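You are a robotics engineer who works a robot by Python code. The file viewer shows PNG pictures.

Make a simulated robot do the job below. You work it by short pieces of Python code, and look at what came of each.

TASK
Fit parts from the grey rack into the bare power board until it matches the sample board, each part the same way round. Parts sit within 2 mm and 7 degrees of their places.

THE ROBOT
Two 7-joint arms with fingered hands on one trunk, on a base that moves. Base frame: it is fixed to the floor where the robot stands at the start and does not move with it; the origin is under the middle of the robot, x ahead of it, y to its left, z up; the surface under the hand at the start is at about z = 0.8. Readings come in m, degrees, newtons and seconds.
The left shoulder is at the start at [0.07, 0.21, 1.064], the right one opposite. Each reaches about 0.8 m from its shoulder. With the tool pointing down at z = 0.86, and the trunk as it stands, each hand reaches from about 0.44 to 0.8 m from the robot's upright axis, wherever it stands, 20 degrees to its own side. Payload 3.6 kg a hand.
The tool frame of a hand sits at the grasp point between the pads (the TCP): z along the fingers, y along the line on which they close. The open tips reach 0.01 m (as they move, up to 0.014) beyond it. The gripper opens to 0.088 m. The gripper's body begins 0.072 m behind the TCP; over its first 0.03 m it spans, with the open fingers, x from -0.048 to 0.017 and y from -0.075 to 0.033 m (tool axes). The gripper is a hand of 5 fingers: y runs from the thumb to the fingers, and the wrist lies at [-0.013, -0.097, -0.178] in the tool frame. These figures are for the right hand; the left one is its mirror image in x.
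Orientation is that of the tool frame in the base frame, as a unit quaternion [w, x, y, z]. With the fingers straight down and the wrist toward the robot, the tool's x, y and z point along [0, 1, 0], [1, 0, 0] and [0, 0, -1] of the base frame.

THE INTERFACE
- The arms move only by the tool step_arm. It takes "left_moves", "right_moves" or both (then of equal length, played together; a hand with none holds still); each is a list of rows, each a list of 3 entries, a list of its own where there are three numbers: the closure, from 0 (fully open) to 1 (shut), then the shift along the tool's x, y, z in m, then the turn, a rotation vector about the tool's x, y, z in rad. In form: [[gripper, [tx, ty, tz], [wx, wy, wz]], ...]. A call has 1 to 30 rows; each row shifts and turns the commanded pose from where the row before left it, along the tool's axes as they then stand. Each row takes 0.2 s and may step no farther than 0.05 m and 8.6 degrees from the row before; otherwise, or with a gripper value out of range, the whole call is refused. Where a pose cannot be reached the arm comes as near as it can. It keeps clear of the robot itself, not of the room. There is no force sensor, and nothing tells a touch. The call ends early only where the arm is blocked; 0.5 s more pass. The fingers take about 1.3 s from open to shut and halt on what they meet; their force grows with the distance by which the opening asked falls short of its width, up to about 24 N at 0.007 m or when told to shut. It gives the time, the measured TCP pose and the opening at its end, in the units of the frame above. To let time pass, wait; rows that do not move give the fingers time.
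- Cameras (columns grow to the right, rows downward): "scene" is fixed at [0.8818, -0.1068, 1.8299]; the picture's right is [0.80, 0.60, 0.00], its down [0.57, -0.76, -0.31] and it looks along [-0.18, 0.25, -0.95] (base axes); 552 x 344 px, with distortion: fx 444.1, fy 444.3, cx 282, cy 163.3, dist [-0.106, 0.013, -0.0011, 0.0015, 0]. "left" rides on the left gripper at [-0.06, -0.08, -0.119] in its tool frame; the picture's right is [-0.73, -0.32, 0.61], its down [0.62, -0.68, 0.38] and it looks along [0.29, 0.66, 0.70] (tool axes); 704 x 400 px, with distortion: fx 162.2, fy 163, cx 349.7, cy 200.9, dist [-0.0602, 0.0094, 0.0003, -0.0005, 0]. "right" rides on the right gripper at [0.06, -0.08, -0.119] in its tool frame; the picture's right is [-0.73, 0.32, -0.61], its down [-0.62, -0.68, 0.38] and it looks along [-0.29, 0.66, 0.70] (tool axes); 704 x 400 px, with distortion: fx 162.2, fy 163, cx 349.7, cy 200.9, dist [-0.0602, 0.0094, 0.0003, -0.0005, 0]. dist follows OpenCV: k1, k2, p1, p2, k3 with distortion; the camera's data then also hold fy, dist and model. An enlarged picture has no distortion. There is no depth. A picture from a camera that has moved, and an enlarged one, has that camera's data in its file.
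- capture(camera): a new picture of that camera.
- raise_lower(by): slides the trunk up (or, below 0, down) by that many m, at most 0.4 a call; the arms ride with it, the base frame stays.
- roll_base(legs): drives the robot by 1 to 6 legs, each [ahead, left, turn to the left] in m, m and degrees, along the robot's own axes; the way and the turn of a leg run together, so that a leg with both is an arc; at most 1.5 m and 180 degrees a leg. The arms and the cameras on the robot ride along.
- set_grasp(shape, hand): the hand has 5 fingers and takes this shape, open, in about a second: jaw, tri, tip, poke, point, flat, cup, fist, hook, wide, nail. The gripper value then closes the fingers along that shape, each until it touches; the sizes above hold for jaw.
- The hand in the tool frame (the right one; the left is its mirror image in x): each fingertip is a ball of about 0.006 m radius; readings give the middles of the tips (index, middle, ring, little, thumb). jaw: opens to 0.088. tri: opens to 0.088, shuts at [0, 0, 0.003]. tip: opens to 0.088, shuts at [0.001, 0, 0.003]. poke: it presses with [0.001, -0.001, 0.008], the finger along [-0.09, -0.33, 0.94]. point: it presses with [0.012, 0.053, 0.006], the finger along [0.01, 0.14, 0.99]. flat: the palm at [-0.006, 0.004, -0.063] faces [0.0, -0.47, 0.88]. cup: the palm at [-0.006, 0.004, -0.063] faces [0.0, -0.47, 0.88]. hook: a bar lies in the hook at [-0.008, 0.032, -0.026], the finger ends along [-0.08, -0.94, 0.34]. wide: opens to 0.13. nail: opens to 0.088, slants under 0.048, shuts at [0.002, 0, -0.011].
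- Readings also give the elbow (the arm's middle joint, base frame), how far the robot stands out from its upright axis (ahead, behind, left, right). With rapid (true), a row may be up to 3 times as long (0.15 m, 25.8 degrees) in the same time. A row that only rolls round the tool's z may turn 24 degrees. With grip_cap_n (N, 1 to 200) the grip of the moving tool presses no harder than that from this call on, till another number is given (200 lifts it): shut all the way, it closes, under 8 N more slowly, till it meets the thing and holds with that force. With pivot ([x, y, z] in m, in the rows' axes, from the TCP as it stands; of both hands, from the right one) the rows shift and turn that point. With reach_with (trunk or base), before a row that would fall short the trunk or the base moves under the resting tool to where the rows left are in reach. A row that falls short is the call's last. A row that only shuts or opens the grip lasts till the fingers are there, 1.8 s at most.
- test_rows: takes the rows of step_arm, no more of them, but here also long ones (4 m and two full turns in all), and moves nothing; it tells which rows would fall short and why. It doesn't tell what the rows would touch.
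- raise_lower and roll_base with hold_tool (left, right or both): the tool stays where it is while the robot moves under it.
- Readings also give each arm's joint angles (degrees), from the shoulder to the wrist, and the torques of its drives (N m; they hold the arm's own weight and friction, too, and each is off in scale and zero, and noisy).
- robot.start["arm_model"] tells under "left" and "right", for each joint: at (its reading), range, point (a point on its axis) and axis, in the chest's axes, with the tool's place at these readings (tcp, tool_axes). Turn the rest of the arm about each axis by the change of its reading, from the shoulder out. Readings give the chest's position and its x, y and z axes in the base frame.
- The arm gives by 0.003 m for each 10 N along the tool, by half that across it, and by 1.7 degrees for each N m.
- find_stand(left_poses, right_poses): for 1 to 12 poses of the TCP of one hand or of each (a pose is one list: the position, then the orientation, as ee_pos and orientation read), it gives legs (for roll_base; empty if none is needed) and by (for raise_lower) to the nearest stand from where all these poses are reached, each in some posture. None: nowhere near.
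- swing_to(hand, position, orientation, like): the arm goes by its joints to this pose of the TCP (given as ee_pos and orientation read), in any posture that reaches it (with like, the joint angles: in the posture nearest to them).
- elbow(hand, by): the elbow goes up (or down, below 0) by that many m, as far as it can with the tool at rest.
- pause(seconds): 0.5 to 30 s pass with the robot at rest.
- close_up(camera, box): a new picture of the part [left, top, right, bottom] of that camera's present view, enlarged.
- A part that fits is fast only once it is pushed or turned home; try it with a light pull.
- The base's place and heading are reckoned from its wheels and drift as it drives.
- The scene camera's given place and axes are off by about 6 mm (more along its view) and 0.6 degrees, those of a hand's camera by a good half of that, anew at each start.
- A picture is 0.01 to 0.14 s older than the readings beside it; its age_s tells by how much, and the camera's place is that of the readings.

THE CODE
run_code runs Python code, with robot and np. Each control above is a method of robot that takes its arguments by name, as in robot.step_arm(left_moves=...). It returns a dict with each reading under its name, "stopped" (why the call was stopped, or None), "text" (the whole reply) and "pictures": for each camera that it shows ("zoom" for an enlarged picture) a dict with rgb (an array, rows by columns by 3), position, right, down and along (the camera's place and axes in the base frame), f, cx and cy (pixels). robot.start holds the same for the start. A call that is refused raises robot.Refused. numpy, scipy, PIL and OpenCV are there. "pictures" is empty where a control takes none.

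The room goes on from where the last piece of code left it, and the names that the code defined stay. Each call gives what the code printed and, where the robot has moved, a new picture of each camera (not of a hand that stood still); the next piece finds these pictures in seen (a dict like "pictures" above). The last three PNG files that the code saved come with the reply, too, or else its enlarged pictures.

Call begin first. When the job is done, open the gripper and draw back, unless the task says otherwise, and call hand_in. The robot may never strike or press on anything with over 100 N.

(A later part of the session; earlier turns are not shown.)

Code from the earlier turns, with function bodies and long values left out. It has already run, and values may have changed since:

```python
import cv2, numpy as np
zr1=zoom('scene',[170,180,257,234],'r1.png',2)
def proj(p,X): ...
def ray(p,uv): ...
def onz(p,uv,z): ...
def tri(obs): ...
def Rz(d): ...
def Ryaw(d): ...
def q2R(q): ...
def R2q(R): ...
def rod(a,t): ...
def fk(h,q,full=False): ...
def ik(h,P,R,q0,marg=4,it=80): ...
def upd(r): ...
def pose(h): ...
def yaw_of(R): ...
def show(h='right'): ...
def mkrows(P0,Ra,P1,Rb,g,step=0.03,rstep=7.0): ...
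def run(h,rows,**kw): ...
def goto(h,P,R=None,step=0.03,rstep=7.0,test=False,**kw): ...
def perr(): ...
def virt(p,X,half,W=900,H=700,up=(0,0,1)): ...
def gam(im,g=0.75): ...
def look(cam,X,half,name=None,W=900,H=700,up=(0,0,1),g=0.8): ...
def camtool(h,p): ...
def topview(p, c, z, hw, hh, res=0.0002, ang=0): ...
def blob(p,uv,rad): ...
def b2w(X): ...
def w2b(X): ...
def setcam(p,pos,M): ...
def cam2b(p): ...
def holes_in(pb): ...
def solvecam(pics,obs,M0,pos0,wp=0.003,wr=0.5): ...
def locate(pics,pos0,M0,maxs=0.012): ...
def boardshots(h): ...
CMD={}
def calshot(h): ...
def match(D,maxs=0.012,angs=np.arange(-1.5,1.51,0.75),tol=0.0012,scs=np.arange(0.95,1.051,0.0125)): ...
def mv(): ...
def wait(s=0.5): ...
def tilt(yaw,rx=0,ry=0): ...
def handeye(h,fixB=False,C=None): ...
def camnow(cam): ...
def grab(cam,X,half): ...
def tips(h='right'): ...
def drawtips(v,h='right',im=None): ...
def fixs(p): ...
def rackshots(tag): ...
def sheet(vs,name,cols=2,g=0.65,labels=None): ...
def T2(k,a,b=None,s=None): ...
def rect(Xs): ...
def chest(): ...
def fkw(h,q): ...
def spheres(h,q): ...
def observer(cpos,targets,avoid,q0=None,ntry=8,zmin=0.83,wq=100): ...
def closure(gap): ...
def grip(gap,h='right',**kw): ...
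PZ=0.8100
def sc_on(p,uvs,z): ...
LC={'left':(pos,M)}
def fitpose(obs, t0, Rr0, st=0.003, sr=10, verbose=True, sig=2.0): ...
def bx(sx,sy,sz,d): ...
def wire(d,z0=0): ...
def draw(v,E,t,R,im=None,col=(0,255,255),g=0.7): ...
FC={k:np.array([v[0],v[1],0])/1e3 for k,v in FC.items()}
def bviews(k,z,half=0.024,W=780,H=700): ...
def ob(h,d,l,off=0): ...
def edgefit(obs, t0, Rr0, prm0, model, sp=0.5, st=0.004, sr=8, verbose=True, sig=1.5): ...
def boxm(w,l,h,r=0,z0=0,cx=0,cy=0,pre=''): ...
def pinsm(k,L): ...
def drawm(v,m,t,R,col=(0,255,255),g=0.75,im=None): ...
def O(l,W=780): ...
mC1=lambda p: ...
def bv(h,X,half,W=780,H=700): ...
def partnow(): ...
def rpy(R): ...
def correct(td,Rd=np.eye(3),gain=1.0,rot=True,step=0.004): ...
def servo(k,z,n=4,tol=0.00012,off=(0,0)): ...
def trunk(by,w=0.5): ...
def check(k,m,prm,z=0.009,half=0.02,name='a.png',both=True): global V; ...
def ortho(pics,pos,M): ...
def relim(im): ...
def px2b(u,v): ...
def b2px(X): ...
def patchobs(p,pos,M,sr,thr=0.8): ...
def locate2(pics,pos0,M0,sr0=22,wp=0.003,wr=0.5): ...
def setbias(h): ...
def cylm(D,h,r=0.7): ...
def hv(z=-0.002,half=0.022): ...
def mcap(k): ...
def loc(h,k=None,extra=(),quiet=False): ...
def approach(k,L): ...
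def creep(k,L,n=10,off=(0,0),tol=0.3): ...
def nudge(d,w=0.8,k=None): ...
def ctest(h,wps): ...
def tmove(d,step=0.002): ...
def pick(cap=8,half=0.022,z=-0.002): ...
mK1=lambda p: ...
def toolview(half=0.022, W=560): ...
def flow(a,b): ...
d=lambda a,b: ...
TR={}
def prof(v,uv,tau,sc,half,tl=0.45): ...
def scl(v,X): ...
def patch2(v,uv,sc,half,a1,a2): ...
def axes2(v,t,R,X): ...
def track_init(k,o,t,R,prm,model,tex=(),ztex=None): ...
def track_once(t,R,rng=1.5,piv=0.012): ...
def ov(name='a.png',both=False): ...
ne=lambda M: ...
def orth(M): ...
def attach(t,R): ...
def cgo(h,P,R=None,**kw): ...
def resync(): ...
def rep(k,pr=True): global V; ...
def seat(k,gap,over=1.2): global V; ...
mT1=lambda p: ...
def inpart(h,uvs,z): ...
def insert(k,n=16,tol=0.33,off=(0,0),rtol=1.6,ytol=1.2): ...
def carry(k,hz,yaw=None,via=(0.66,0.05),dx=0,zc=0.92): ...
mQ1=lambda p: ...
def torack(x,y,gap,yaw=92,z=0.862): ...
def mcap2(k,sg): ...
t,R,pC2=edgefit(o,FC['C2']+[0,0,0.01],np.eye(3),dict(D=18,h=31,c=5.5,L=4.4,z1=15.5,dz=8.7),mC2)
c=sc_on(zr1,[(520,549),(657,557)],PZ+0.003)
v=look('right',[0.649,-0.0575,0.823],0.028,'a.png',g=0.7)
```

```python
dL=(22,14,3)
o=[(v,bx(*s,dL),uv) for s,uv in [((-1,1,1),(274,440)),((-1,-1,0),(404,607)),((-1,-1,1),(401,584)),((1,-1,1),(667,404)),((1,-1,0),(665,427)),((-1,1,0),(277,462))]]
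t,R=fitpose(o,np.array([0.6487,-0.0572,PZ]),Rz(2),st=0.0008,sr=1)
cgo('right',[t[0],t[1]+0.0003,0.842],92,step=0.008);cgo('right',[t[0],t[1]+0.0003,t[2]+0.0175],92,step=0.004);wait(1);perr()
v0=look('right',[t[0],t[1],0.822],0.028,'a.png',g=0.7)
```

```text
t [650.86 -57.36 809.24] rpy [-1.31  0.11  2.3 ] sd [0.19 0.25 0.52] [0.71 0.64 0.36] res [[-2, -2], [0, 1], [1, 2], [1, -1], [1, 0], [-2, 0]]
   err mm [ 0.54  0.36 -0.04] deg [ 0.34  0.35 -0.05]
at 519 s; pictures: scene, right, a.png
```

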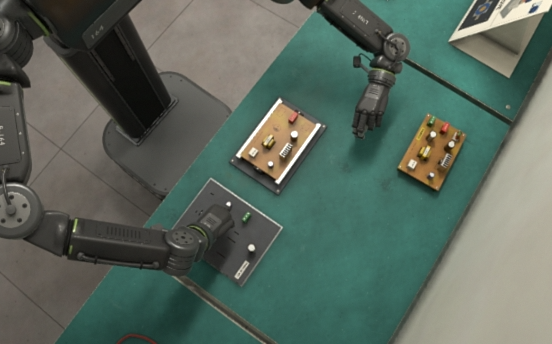

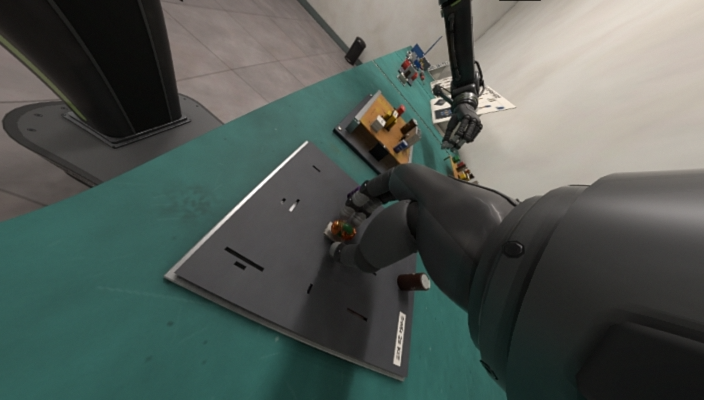

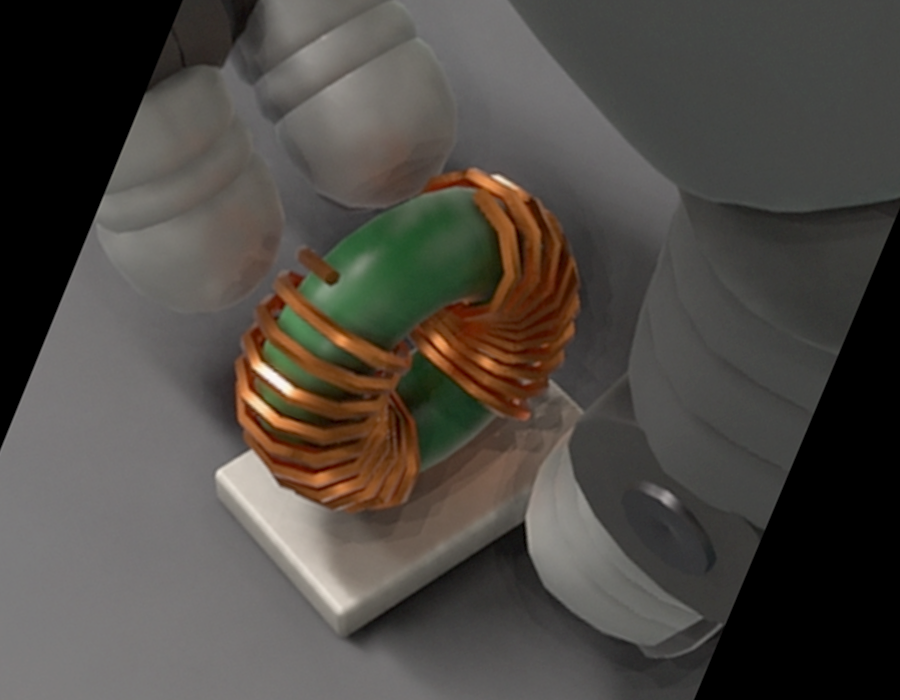

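```python
o=[(v0,bx(*s,dL),uv) for s,uv in [((-1,1,1),(215,473)),((-1,-1,0),(344,640)),((-1,-1,1),(341,614)),((-1,1,0),(218,498))]]
t,R=fitpose(o,t,Rz(2),st=0.0007,sr=0.5)
P,Rh=CMD['right'];pt=Rh.T@(t-P)*1e3;print('part in tool',np.round(pt,2))
tmove((np.clip(pt[0],-2,2),np.clip(pt[1]+0.2,-2,2),np.clip(pt[2]-17.5,-2,2)));wait(0.8);pick(8,half=0.024,z=-0.003)
```

```text
t [648.64 -56.56 808.67] rpy [-0.28 -0.11  2.08] sd [0.19 0.33 0.54] [0.44 0.49 0.37] res [[0, -2], [0, 1], [1, 1], [0, 0]]
part in tool [ 2.2   0.58 18.08]
[[0.0072, 0.0066, 0.003], [-0.0078, 0.0067, 0.0029], [-0.0204, -0.0063, -0.0529], [-0.0295, -0.0062, -0.0586], [0.0001, -0.0109, 0.0027]] 0.0079
[[0.0072, 0.0066, 0.003], [-0.0078, 0.0067, 0.0029], [-0.0209, -0.0036, -0.0552], [-0.0306, -0.0048, -0.0595], [0.0001, -0.0109, 0.0027]] 0.0076
at 526 s; pictures: scene, right, a.png
```

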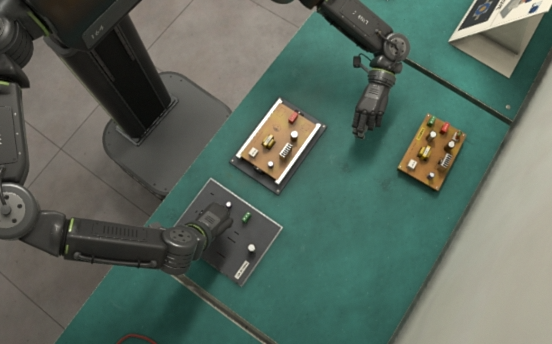

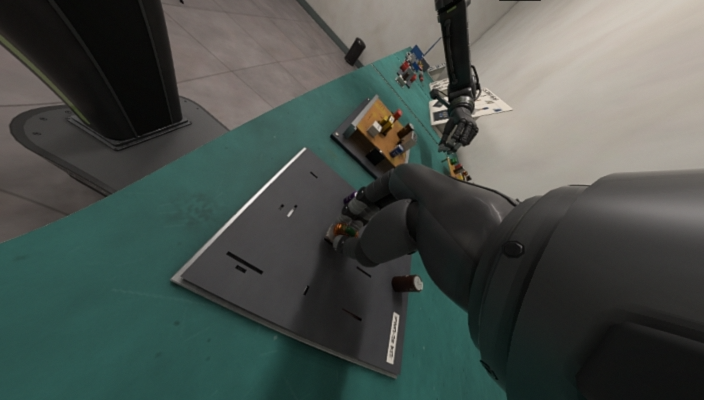

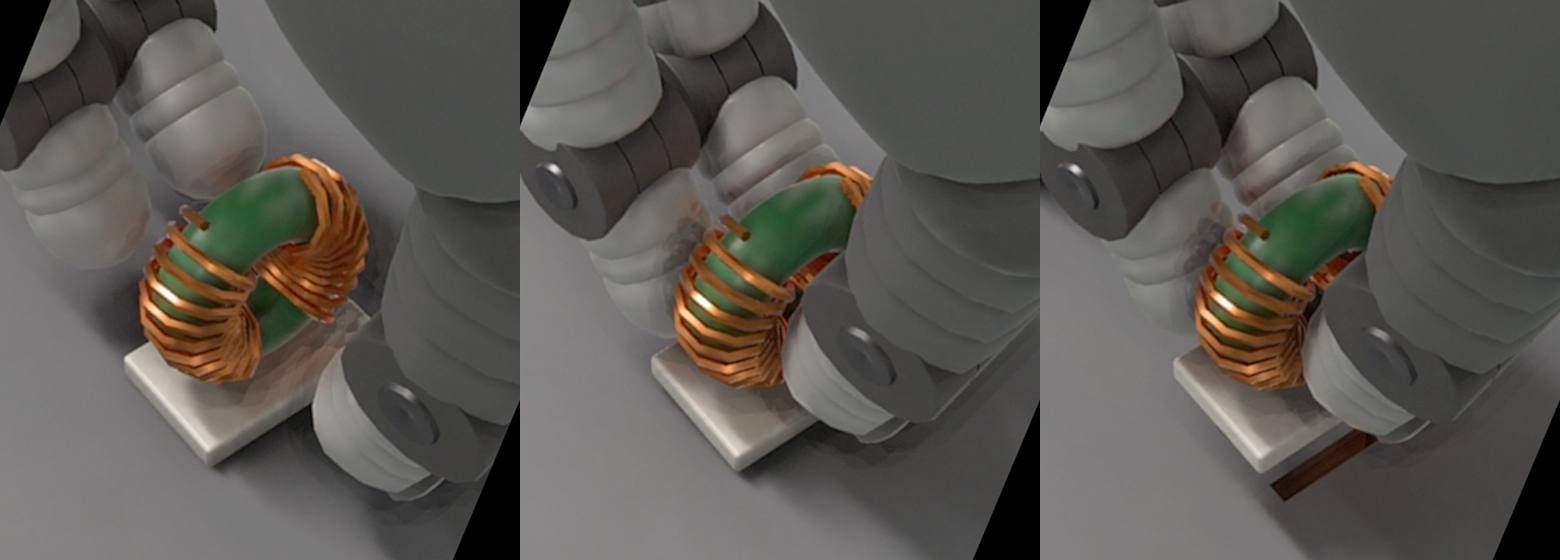

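```python
carry('L1',0.029,dx=0.002)
V=bviews('L1',0.018,half=0.024);sheet([V['left'],V['right']],'a.png',g=0.65)
```

```text
err mm [ 2.13 -0.7   0.44] deg [-0.08  0.08  0.09]
right P [0.683  0.2575 0.8596] yaw 1.94 z [ 0.001 -0.001 -1.   ] gap 0.0075 q [78.8, -1.6, -105.3, 76.2, 43.1, -69.6, 91.5] t 537.2
left n 25 rms 0.23 dpos [ 2.68 -0.98  2.11] drot [ 0.04  0.05 -0.16]
right n 34 rms 0.18 dpos [ 0.36 -0.22 -0.53] drot [-0.06 -0.07 -0.05]
at 537 s; pictures: scene, right, a.png
```

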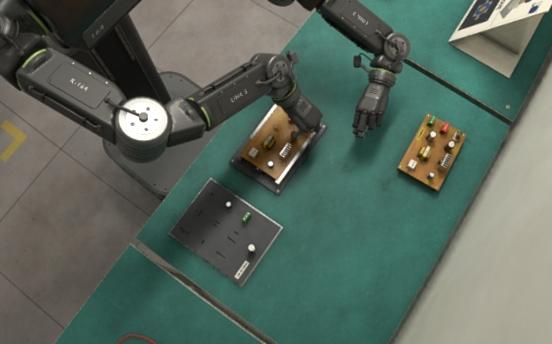

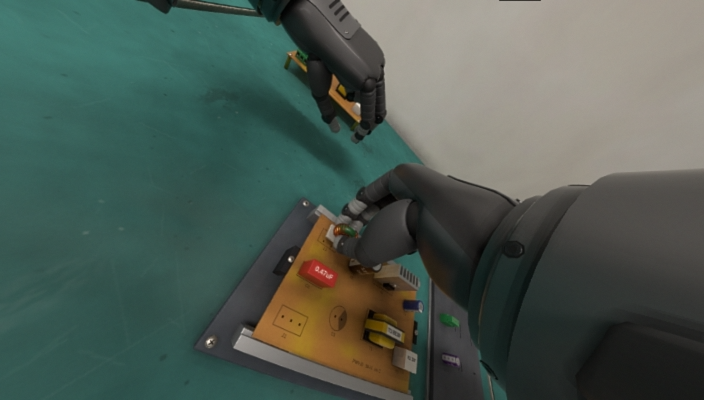

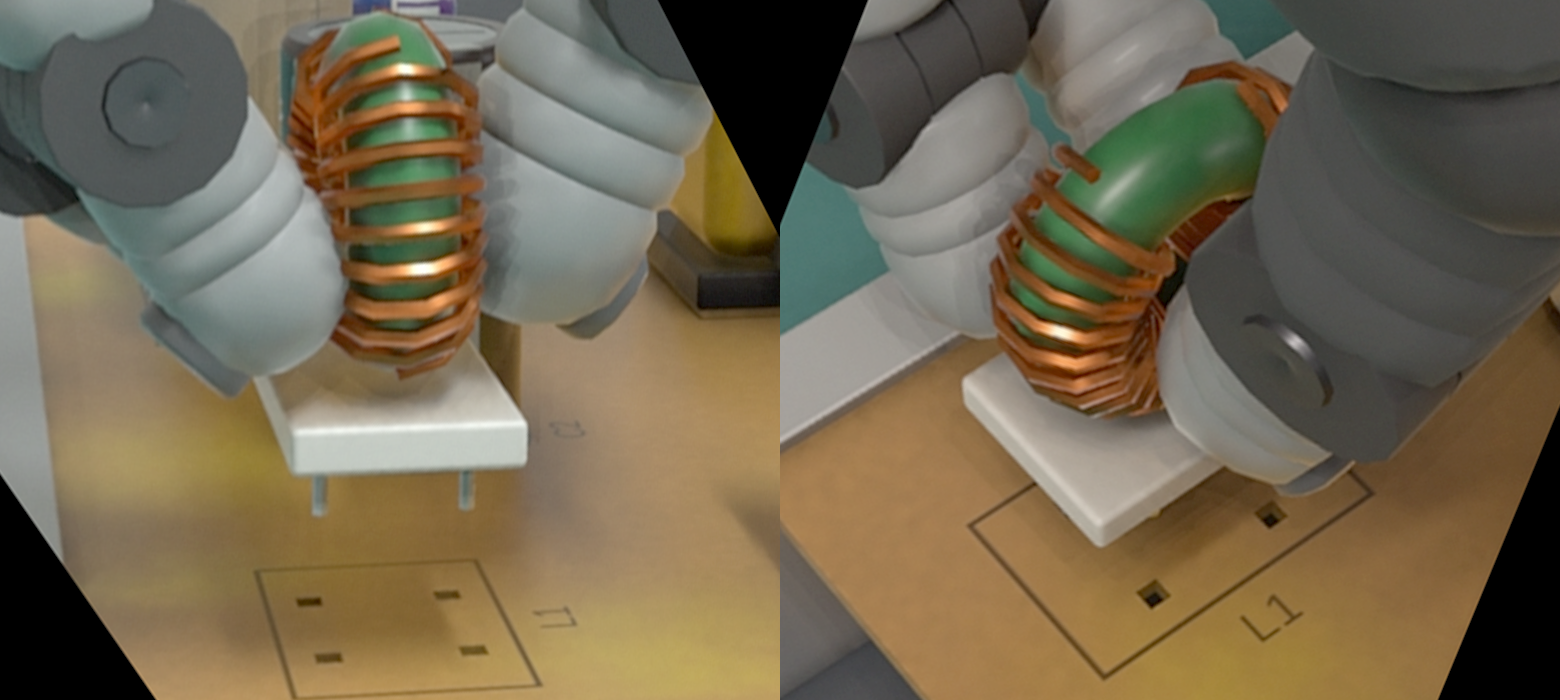

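```python
mL1=lambda p:{**boxm(p['w'],p['l'],p['h'],p['r']),**pinsm('L1',p['L'])}
o=O([('p0',(467,509),(1155,518)),('p1',(319,515)),('b+y',(305,475),(515,467),(975,419),(1090,540)),('v-+',(528,432),(528,458)),('t-x',(478,352),(520,413)),('b+x',(262,405),(288,464)),('b-x',(1115,541),(1220,471)),('v++',(962,385),(963,402)),('t+x',(970,374),(1000,354))])
t,R,pL1=edgefit(o,FC['L1']+[0,0,0.01],np.eye(3),dict(w=14,l=22,h=3,r=0.5,L=4.4),mL1,sp=0.15)
Xw,e_=tri([(V['left'],np.array([398,43.])),(V['right'],np.array([1096-780,176.]))]);Xp=R.T@(Xw-t)*1e3;print(Xp,e_)
track_init('L1',o,t,R,pL1,mL1,tex=[(1085,168),(1055,195)],ztex=Xp[2]-0.7);TR.update(z=0.014,half=0.024)
correct(FC['L1']+[0,0,0.0072]);wait(1);rep('L1');ov()
```

```text
t [35.44 63.72 13.38] rpy [ 0.28 -0.5   0.85] sd [0.05 0.09 0.1 ] [0.62 0.4  0.37] {'w': 14.07, 'l': 22.09, 'h': 2.96, 'r': 0.43, 'L': 4.39}
   res [0, 1, -3, -5, 2, 1, -1, 0, 1, 0, -1, 0, 0, -1, 1, 0, 0, 1, 0, 1, 0, 1]
[ 0.05278656  5.37543169 24.45262773] [array([0.3, 0.3]), array([-0.1, -0.5])]
tracker 34 2
    tips xy, base z [-0.67  0.02  7.55] [-0.18  1.77 -0.29] cmd [ 1.7  0.3 22.8] q 0.95 tex 2 shift [ 0.3  0.4  0.2 -0.1  1.7 -0. ]
at 539 s; pictures: scene, right, a.png
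```

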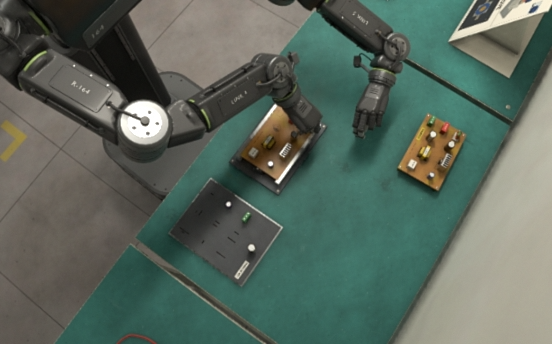

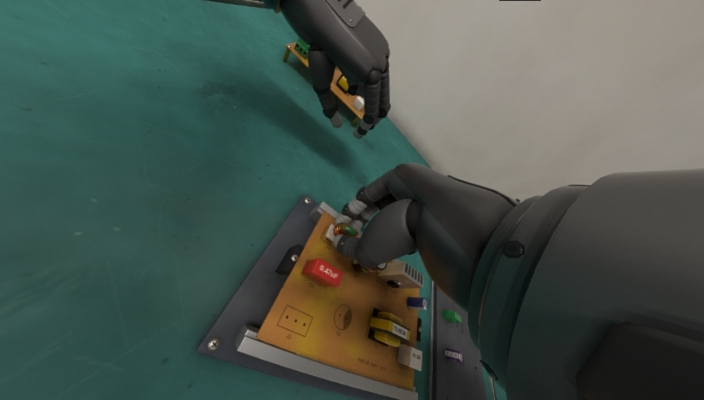

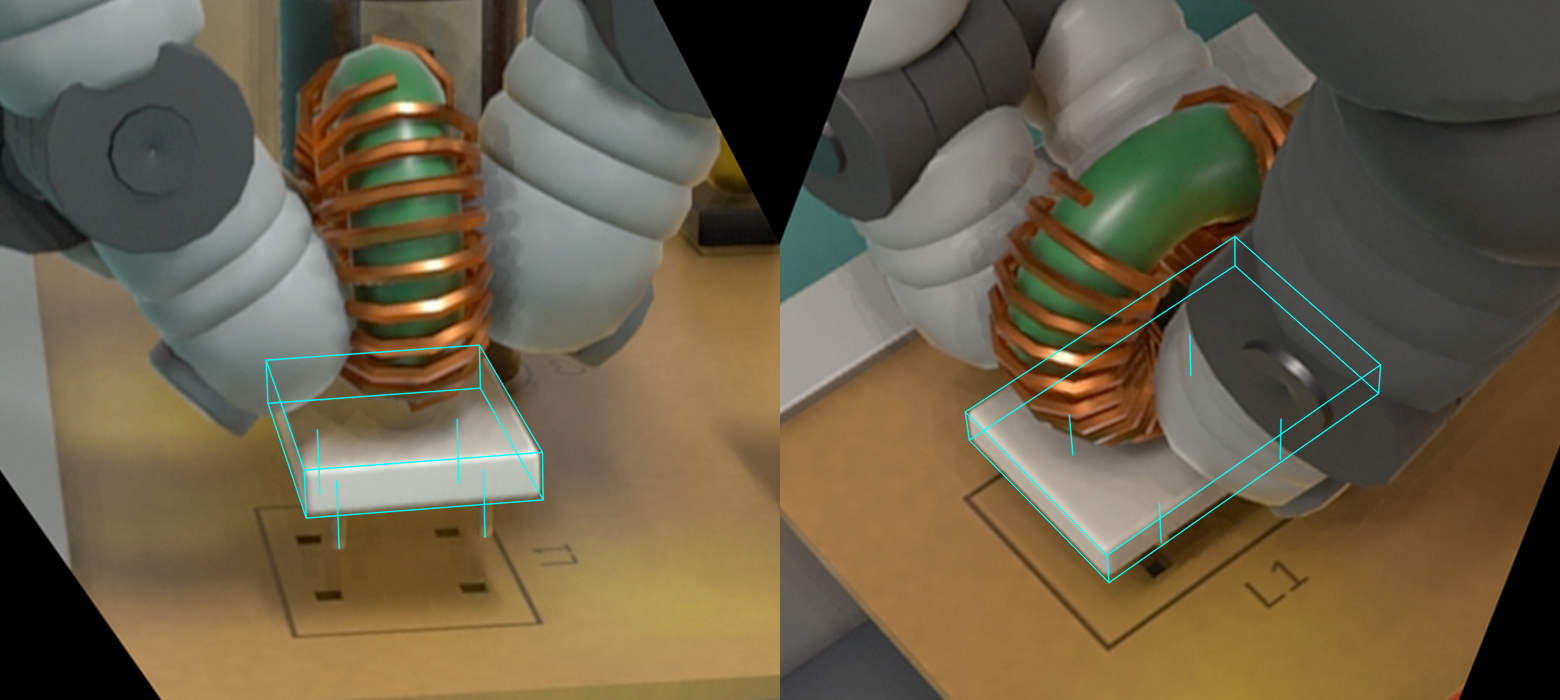

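```python
insert('L1',ytol=1.5);ov()
```

```text
tips xy, base z [-0.67  0.02  7.55] [-0.18  1.77 -0.29] cmd [ 1.7  0.3 22.8] q 0.95 tex 2 shift [0. 0. 0. 0. 0. 0.]
rot    tips xy, base z [-0.83 -0.14  5.84] [ 0.47  0.18 -0.62] cmd [ 1.6  0.3 21.9] q 0.95 tex 2 shift [-0.2 -0.2 -0.1  0.3 -0.4 -0.8]
[ 0.33  0.06 -0.45]    tips xy, base z [-0.17  0.62  5.43] [ 0.48  0.18 -0.61] cmd [ 2.   0.3 21.4] q 0.95 tex 2 shift [0. 0. 0. 0. 0. 0.]
[ 0.07 -0.25 -0.21]    tips xy, base z [-0.17  0.58  5.4 ] [ 0.48  0.18 -0.62] cmd [ 2.   0.1 21.2] q 0.96 tex 2 shift [0. 0. 0. 0. 0. 0.]
[ 0.07 -0.23 -0.19]    tips xy, base z [ 0.34 -0.19  5.48] [0.62 0.11 0.65] cmd [ 2.1 -0.1 21. ] q 0.97 tex 2 shift [-0.  -0.3 -0.1  0.1 -0.1  1.3]
[-0.13  0.08 -0.23]    tips xy, base z [ 0.16 -0.27  5.48] [0.61 0.12 0.65] cmd [ 2.  -0.1 20.8] q 0.97 tex 2 shift [0. 0. 0. 0. 0. 0.]
[-0.07  0.11 -2.39]    tips xy, base z [-0.12  0.07  2.66] [0.65 0.08 0.69] cmd [ 1.9  0.1 18.4] q 0.96 tex 2 shift [-0.1  0.   0.1  0.1 -0.   0. ]
IN
at 547 s; pictures: scene, right, a.png
```

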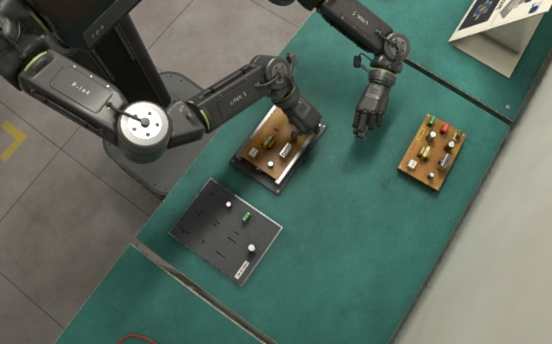

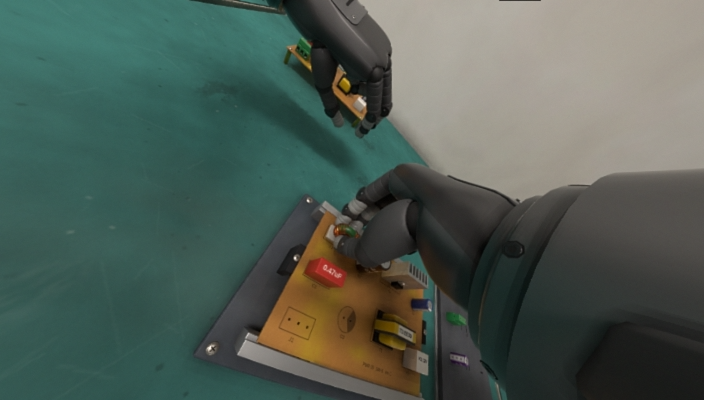

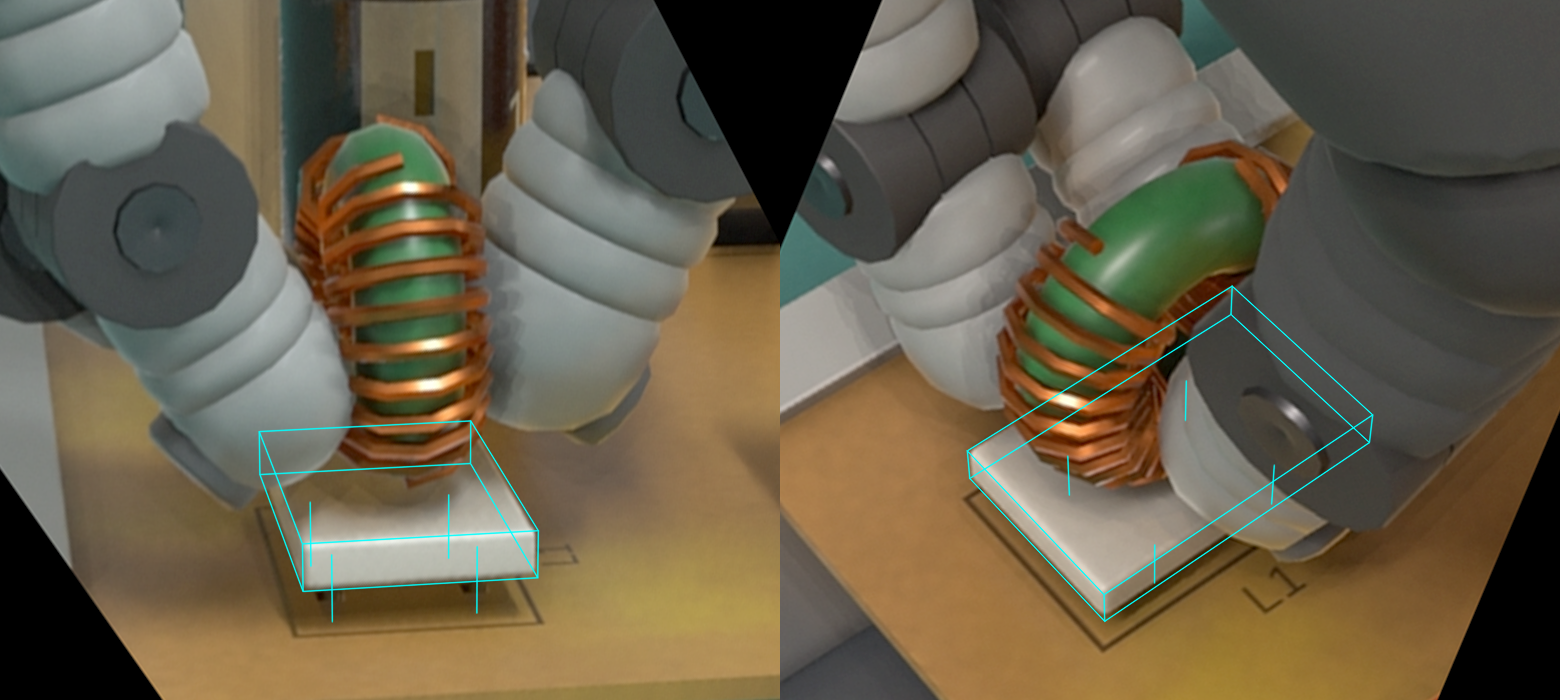

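```python
seat('L1',0.022,1.0)
```

```text
tips xy, base z [-0.13  0.07  2.66] [0.65 0.08 0.69] cmd [ 1.9  0.1 18.4] q 0.96 tex 2 shift [0. 0. 0. 0. 0. 0.]
[ 0.04 -0.02 -1.22]    tips xy, base z [-0.26  0.02  1.68] [ 0.52 -0.58 -0.3 ] cmd [ 1.9  0.  17.2] q 0.97 tex 2 shift [ 0.1  0.2 -0.1 -0.1 -0.7 -1. ]
[ 0.08 -0.01 -1.22]    tips xy, base z [0.17 0.22 0.03] [ 0.01 -0.   -0.08] cmd [ 2.  0. 16.] q 0.92 tex 2 shift [-0.  -0.1  0.  -0.5  0.6  0.2]
[-0.05 -0.07 -1.22]    tips xy, base z [ 0.21 -0.15  0.03] [ 0.39  0.11 -0.17] cmd [ 2.  -0.  14.7] q 0.73 tex 2 shift [-0.2 -0.2  0.9  0.4  0.1 -0.1]
left n 16 rms 0.25 dpos [ 2.97 -0.88  2.24] drot [ 0.04  0.05 -0.21]
right n 31 rms 0.18 dpos [ 0.6  -0.2  -0.89] drot [ 0.14  0.05 -0.08]
at 556 s; pictures: scene, right, a.png
```

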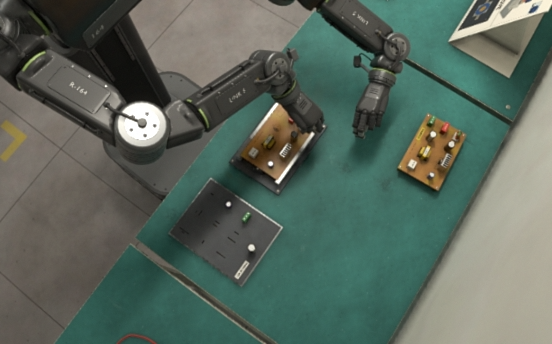

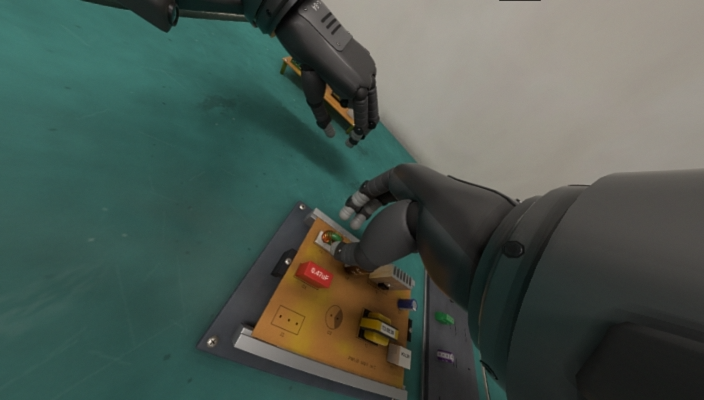

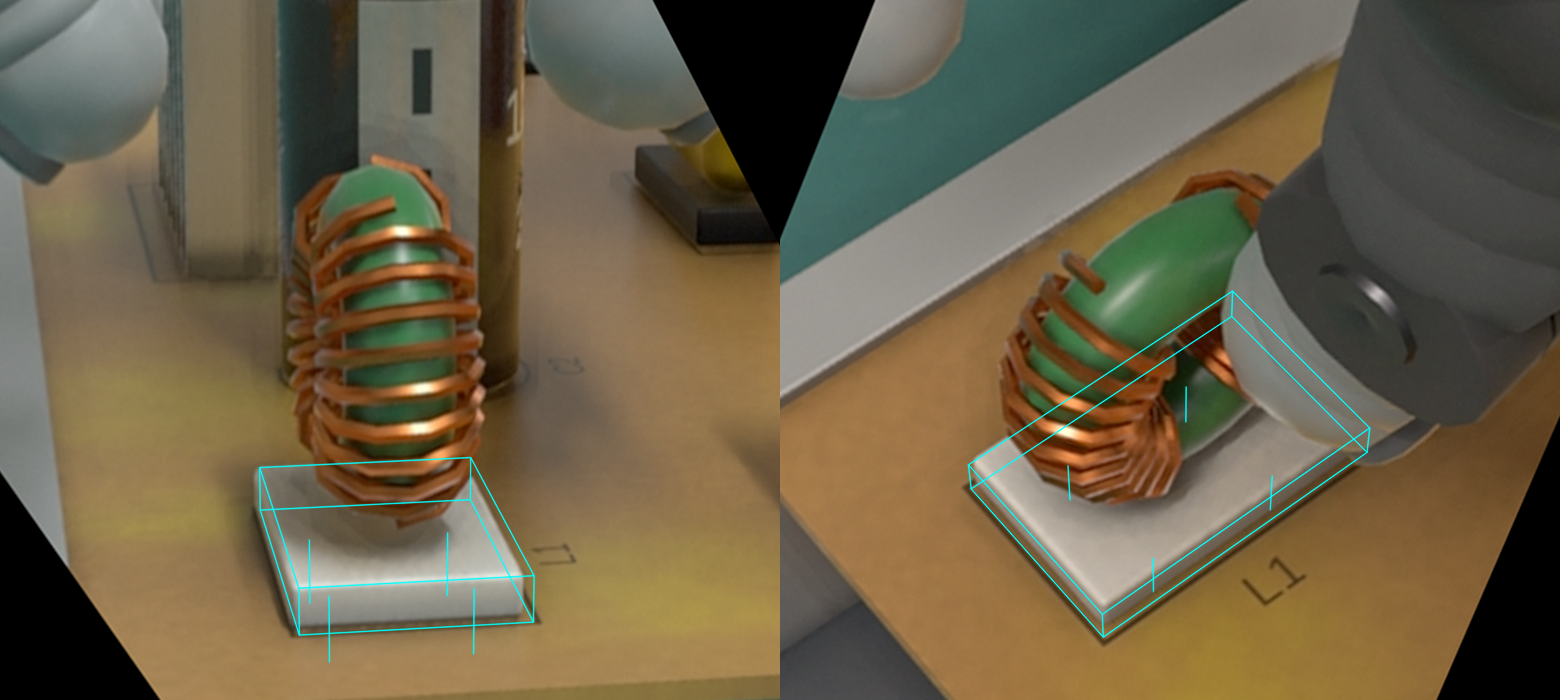

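```python
TR.clear()
torack(0.7526,-0.0533,0.031,z=0.868)
cgo('left',CMD['left'][0]+[-0.085,0.0,0.002]);wait(1);loc('left');setbias('left');print(LC['left'][0],tips('left')[[0,1,4]])
v=look('right',[0.7526,-0.0533,0.828],0.03,'a.png',g=0.65);show()
```

```text
err mm [ 0.5  2.7 -0.8] deg [ 0.11  0.23 -0.05]
left n 27 rms 0.18 dpos [ 0.31 -0.74  0.98] drot [-0.05  0.04 -0.13]
[-0.02933972  0.24359781  0.0693524 ] [[0.71514051 0.31108394 0.86722214]
 [0.72677799 0.31596144 0.87262391]
 [0.72043916 0.33887549 0.85426782]]
right P [ 0.7529 -0.0502  0.867 ] yaw 91.95 z [-0.004 -0.    -1.   ] gap 0.0297 q [76.6, 27.0, -94.7, 39.0, 129.5, -71.2, -91.9] t 567.4
at 567 s; pictures: scene, right, left, a.png
```

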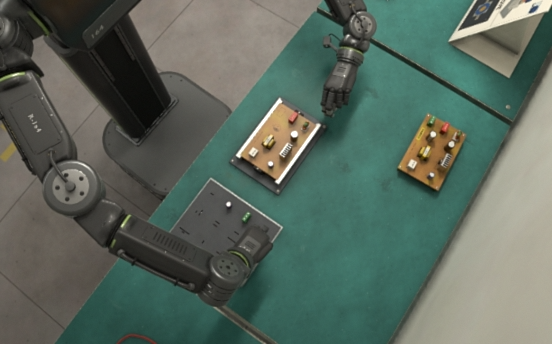

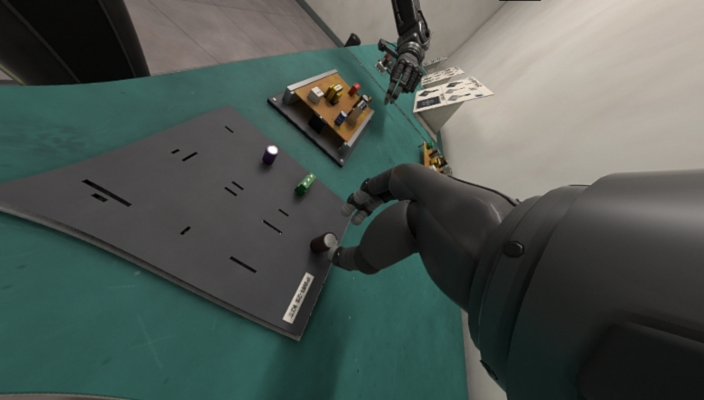

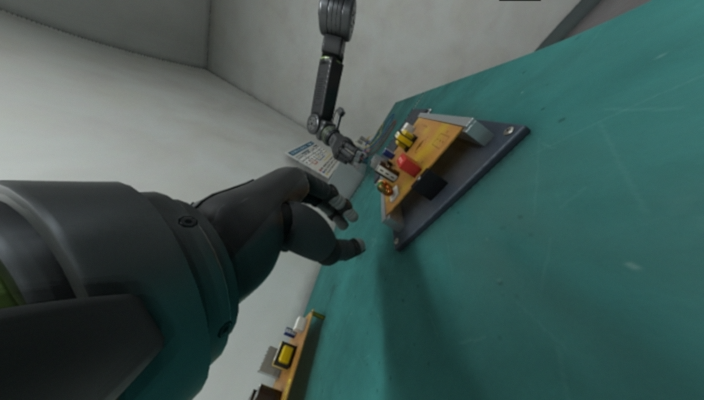

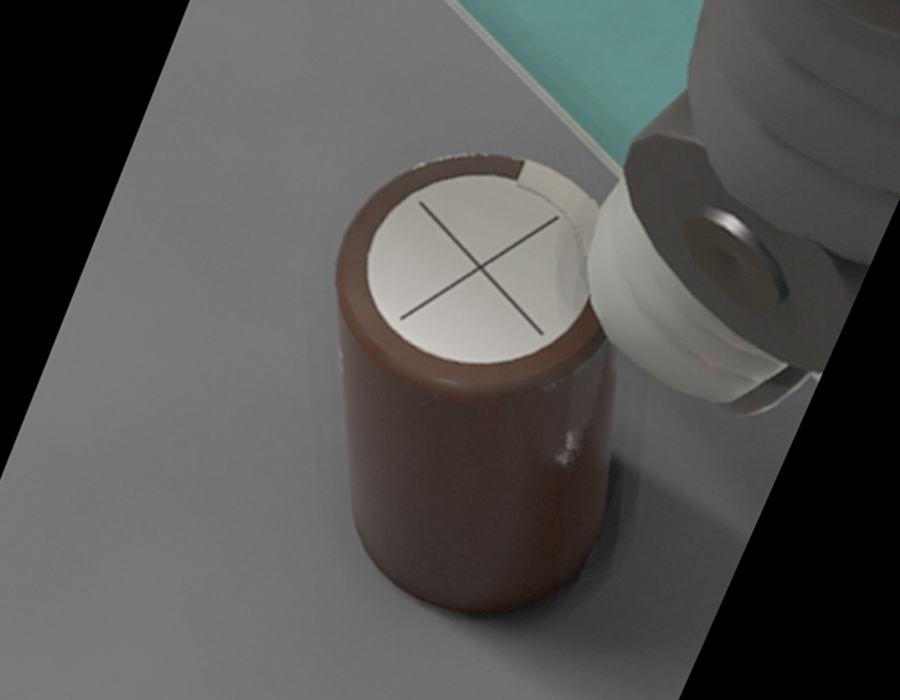

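```python
c=onz(v,[(480,267)],0.8408)[0];print(c)
cgo('right',[c[0],c[1]-0.0003,0.85],92,step=0.008);cgo('right',[c[0],c[1]-0.0003,0.8345],92,step=0.004);wait(1);perr()
v0=look('right',[c[0],c[1],0.828],0.027,'a.png',g=0.65)
```

```text
[ 0.75307307 -0.05590496  0.8408    ]
   err mm [1.33 1.3  0.1 ] deg [ 0.11  0.23 -0.05]
at 571 s; pictures: scene, right, a.png
```

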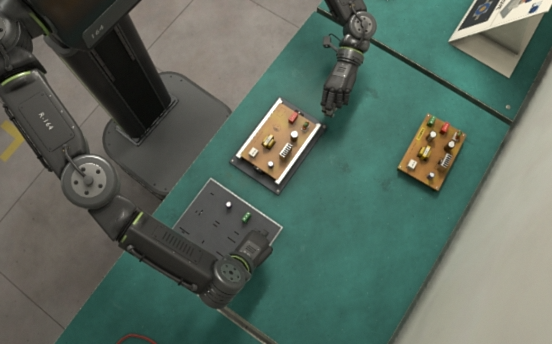

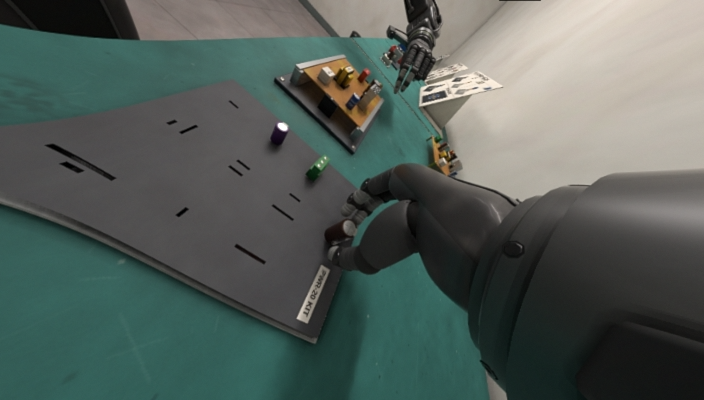

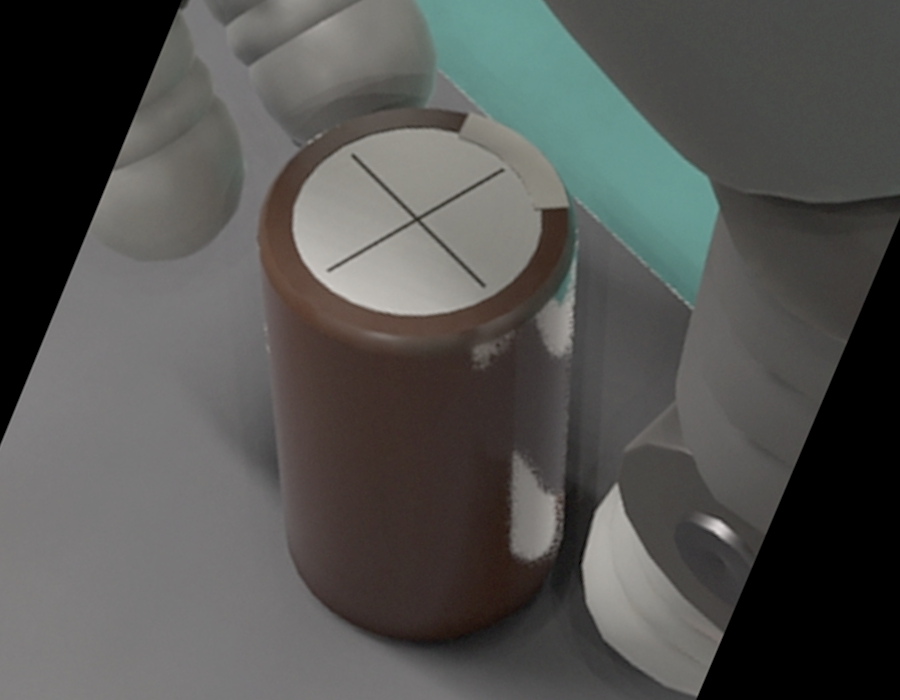

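```python
c=onz(v0,[(417,218)],0.8405)[0];P,Rh=CMD['right'];pt=Rh.T@(c-P)*1e3;print(c,pt)
tmove((np.clip(pt[0],-2.5,2.5),np.clip(pt[1]-0.3,-2,2),0.5));wait(0.8);pick(10,half=0.026,z=-0.005)
```

```text
[ 0.75133103 -0.05520687  0.8405    ] [ 1.70614852  1.0582809  -6.        ]
[[0.0067, 0.01, 0.0032], [-0.0069, 0.012, 0.0027], [-0.0215, -0.0054, -0.0543], [-0.0297, -0.0063, -0.0576], [0.0, -0.0114, 0.0022]] 0.0116
[[0.0087, 0.0104, 0.0031], [-0.0075, 0.0117, 0.0036], [-0.0212, -0.0041, -0.0545], [-0.0317, -0.0039, -0.0586], [0.0005, -0.0109, 0.0017]] 0.011
at 578 s; pictures: scene, right, a.png
```

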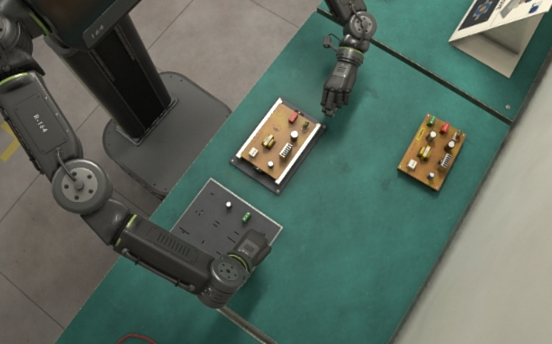

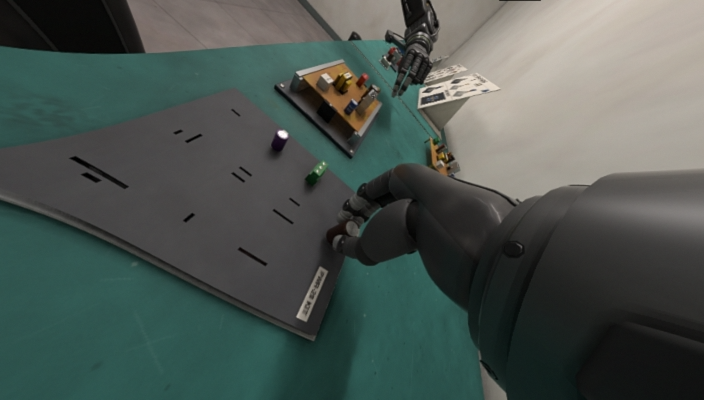

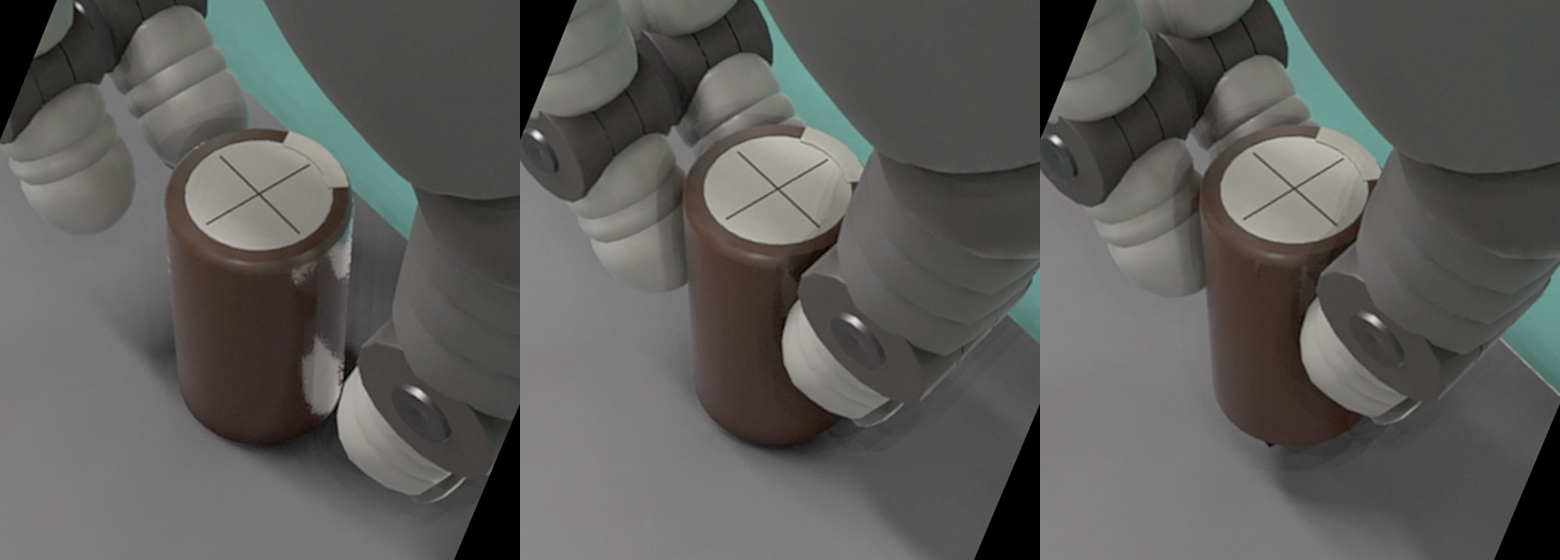

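```python
carry('C3',0.035,via=(0.65,0.06))
V=bviews('C3',0.022,half=0.026);sheet([V['left'],V['right']],'a.png',g=0.65)
```

```text
err mm [-1.    1.39  0.74] deg [ 0.    0.   -0.07]
right P [0.6234 0.2174 0.8667] yaw 1.78 z [ 0.  0. -1.] gap 0.0095 q [88.0, 4.8, -115.8, 97.8, 44.6, -71.5, 108.0] t 589.1
left n 28 rms 0.21 dpos [ 1.23 -0.07  2.56] drot [-0.1   0.03 -0.12]
right n 24 rms 0.17 dpos [-0.52  0.26 -0.1 ] drot [ 0.04 -0.05 -0.09]
at 589 s; pictures: scene, right, a.png
```

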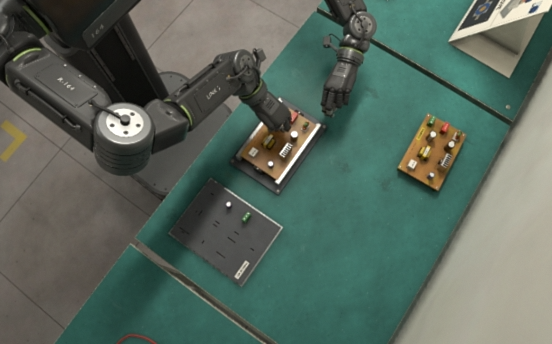

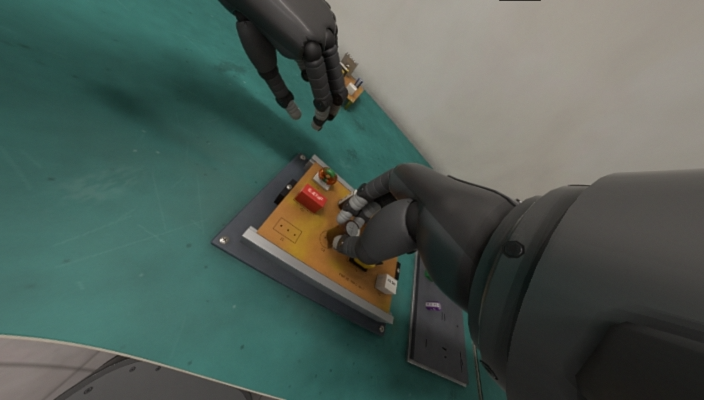

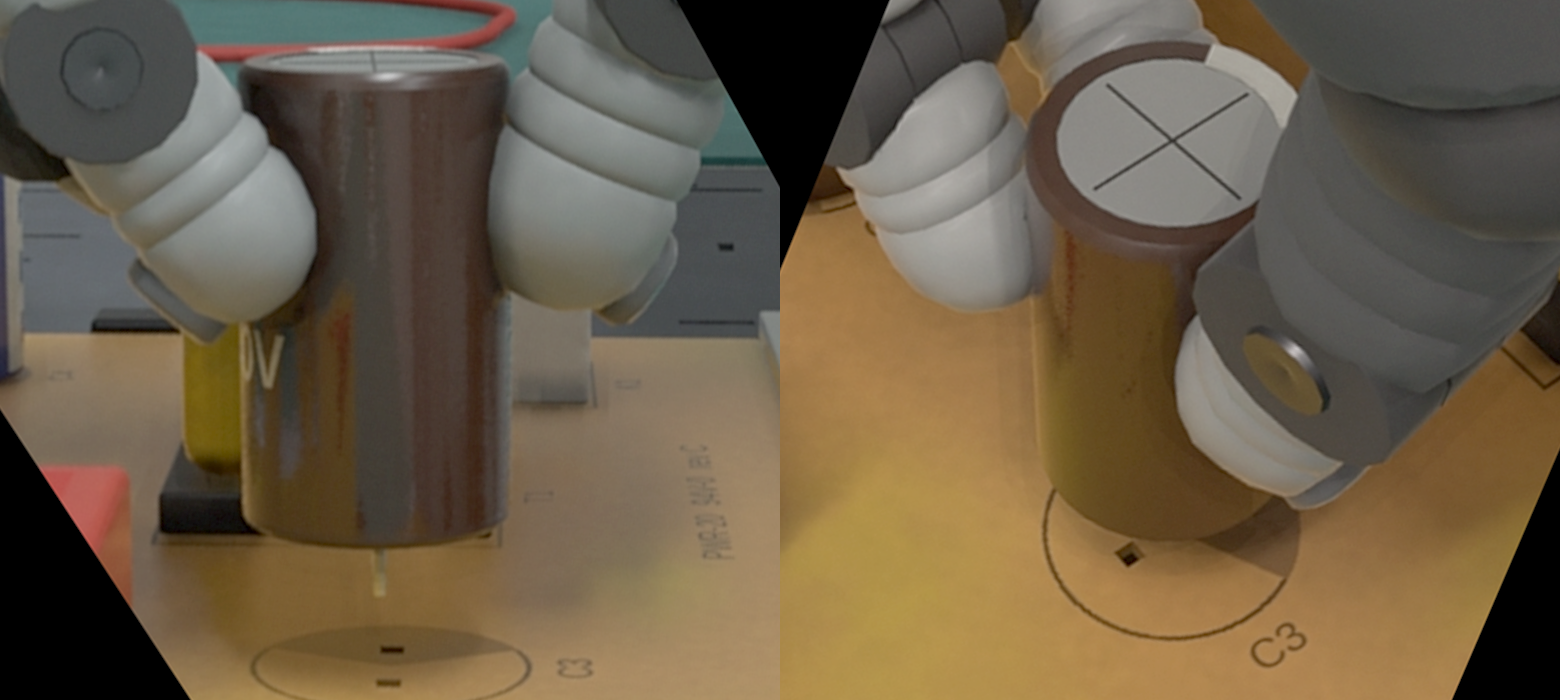

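```python
mC3=mcap('C3');pC3={k:pC2[k] for k in ('D','h','c','L')}
o=O([('p0',(379,596)),('side',(511,340),(510,420),(509,505),(240,380),(241,460),(1033,320),(1037,410)),('tc',(374,60),(1172,140)),('bot',(378,548),(290,539),(465,540),(1175,541),(1075,504),(1120,531)),
 ('+x',(1107,84)),('-x',(1240,199)),('-y',(1249,94)),('+y',(1094,190)),('top',(1170,41),(1028,140),(1085,64))])
t,R,_=edgefit(o,FC['C3']+[0,0,0.01],np.eye(3),pC3,mC3,sp=0.05)
track_init('C3',o,t,R,pC3,mC3,tex=[(1172,140),(1113,90),(1233,193),(1242,98),(1102,185)],ztex=pC3['h']);TR.update(z=0.018,half=0.026)
correct(FC['C3']+[0,0,0.0072]);wait(1);rep('C3');ov()
```

```text
t [-21.08  23.51  10.29] rpy [1.02 0.12 3.13] sd [0.05 0.09 0.05] [0.21 0.15 0.48] {'D': 17.98, 'h': 30.9, 'c': 6.18, 'L': 4.42}
   res [-2, -1, 1, 0, 0, 1, 1, 1, 1, 1, 1, 1, 1, 0, -1, 1, 1, -2, -1, 1, 0, 1, 1, 0, -1, 0, 0, -1, -2, -3]
tracker 17 5
    tips xy, base z [0.41 0.69 6.76] [-0.07  0.07 -0.13] cmd [-0.9  1.  31.9] q 0.98 tex 5 shift [-0.  -0.   0.1  0.   0.  -0. ]
at 591 s; pictures: scene, right, a.png
```

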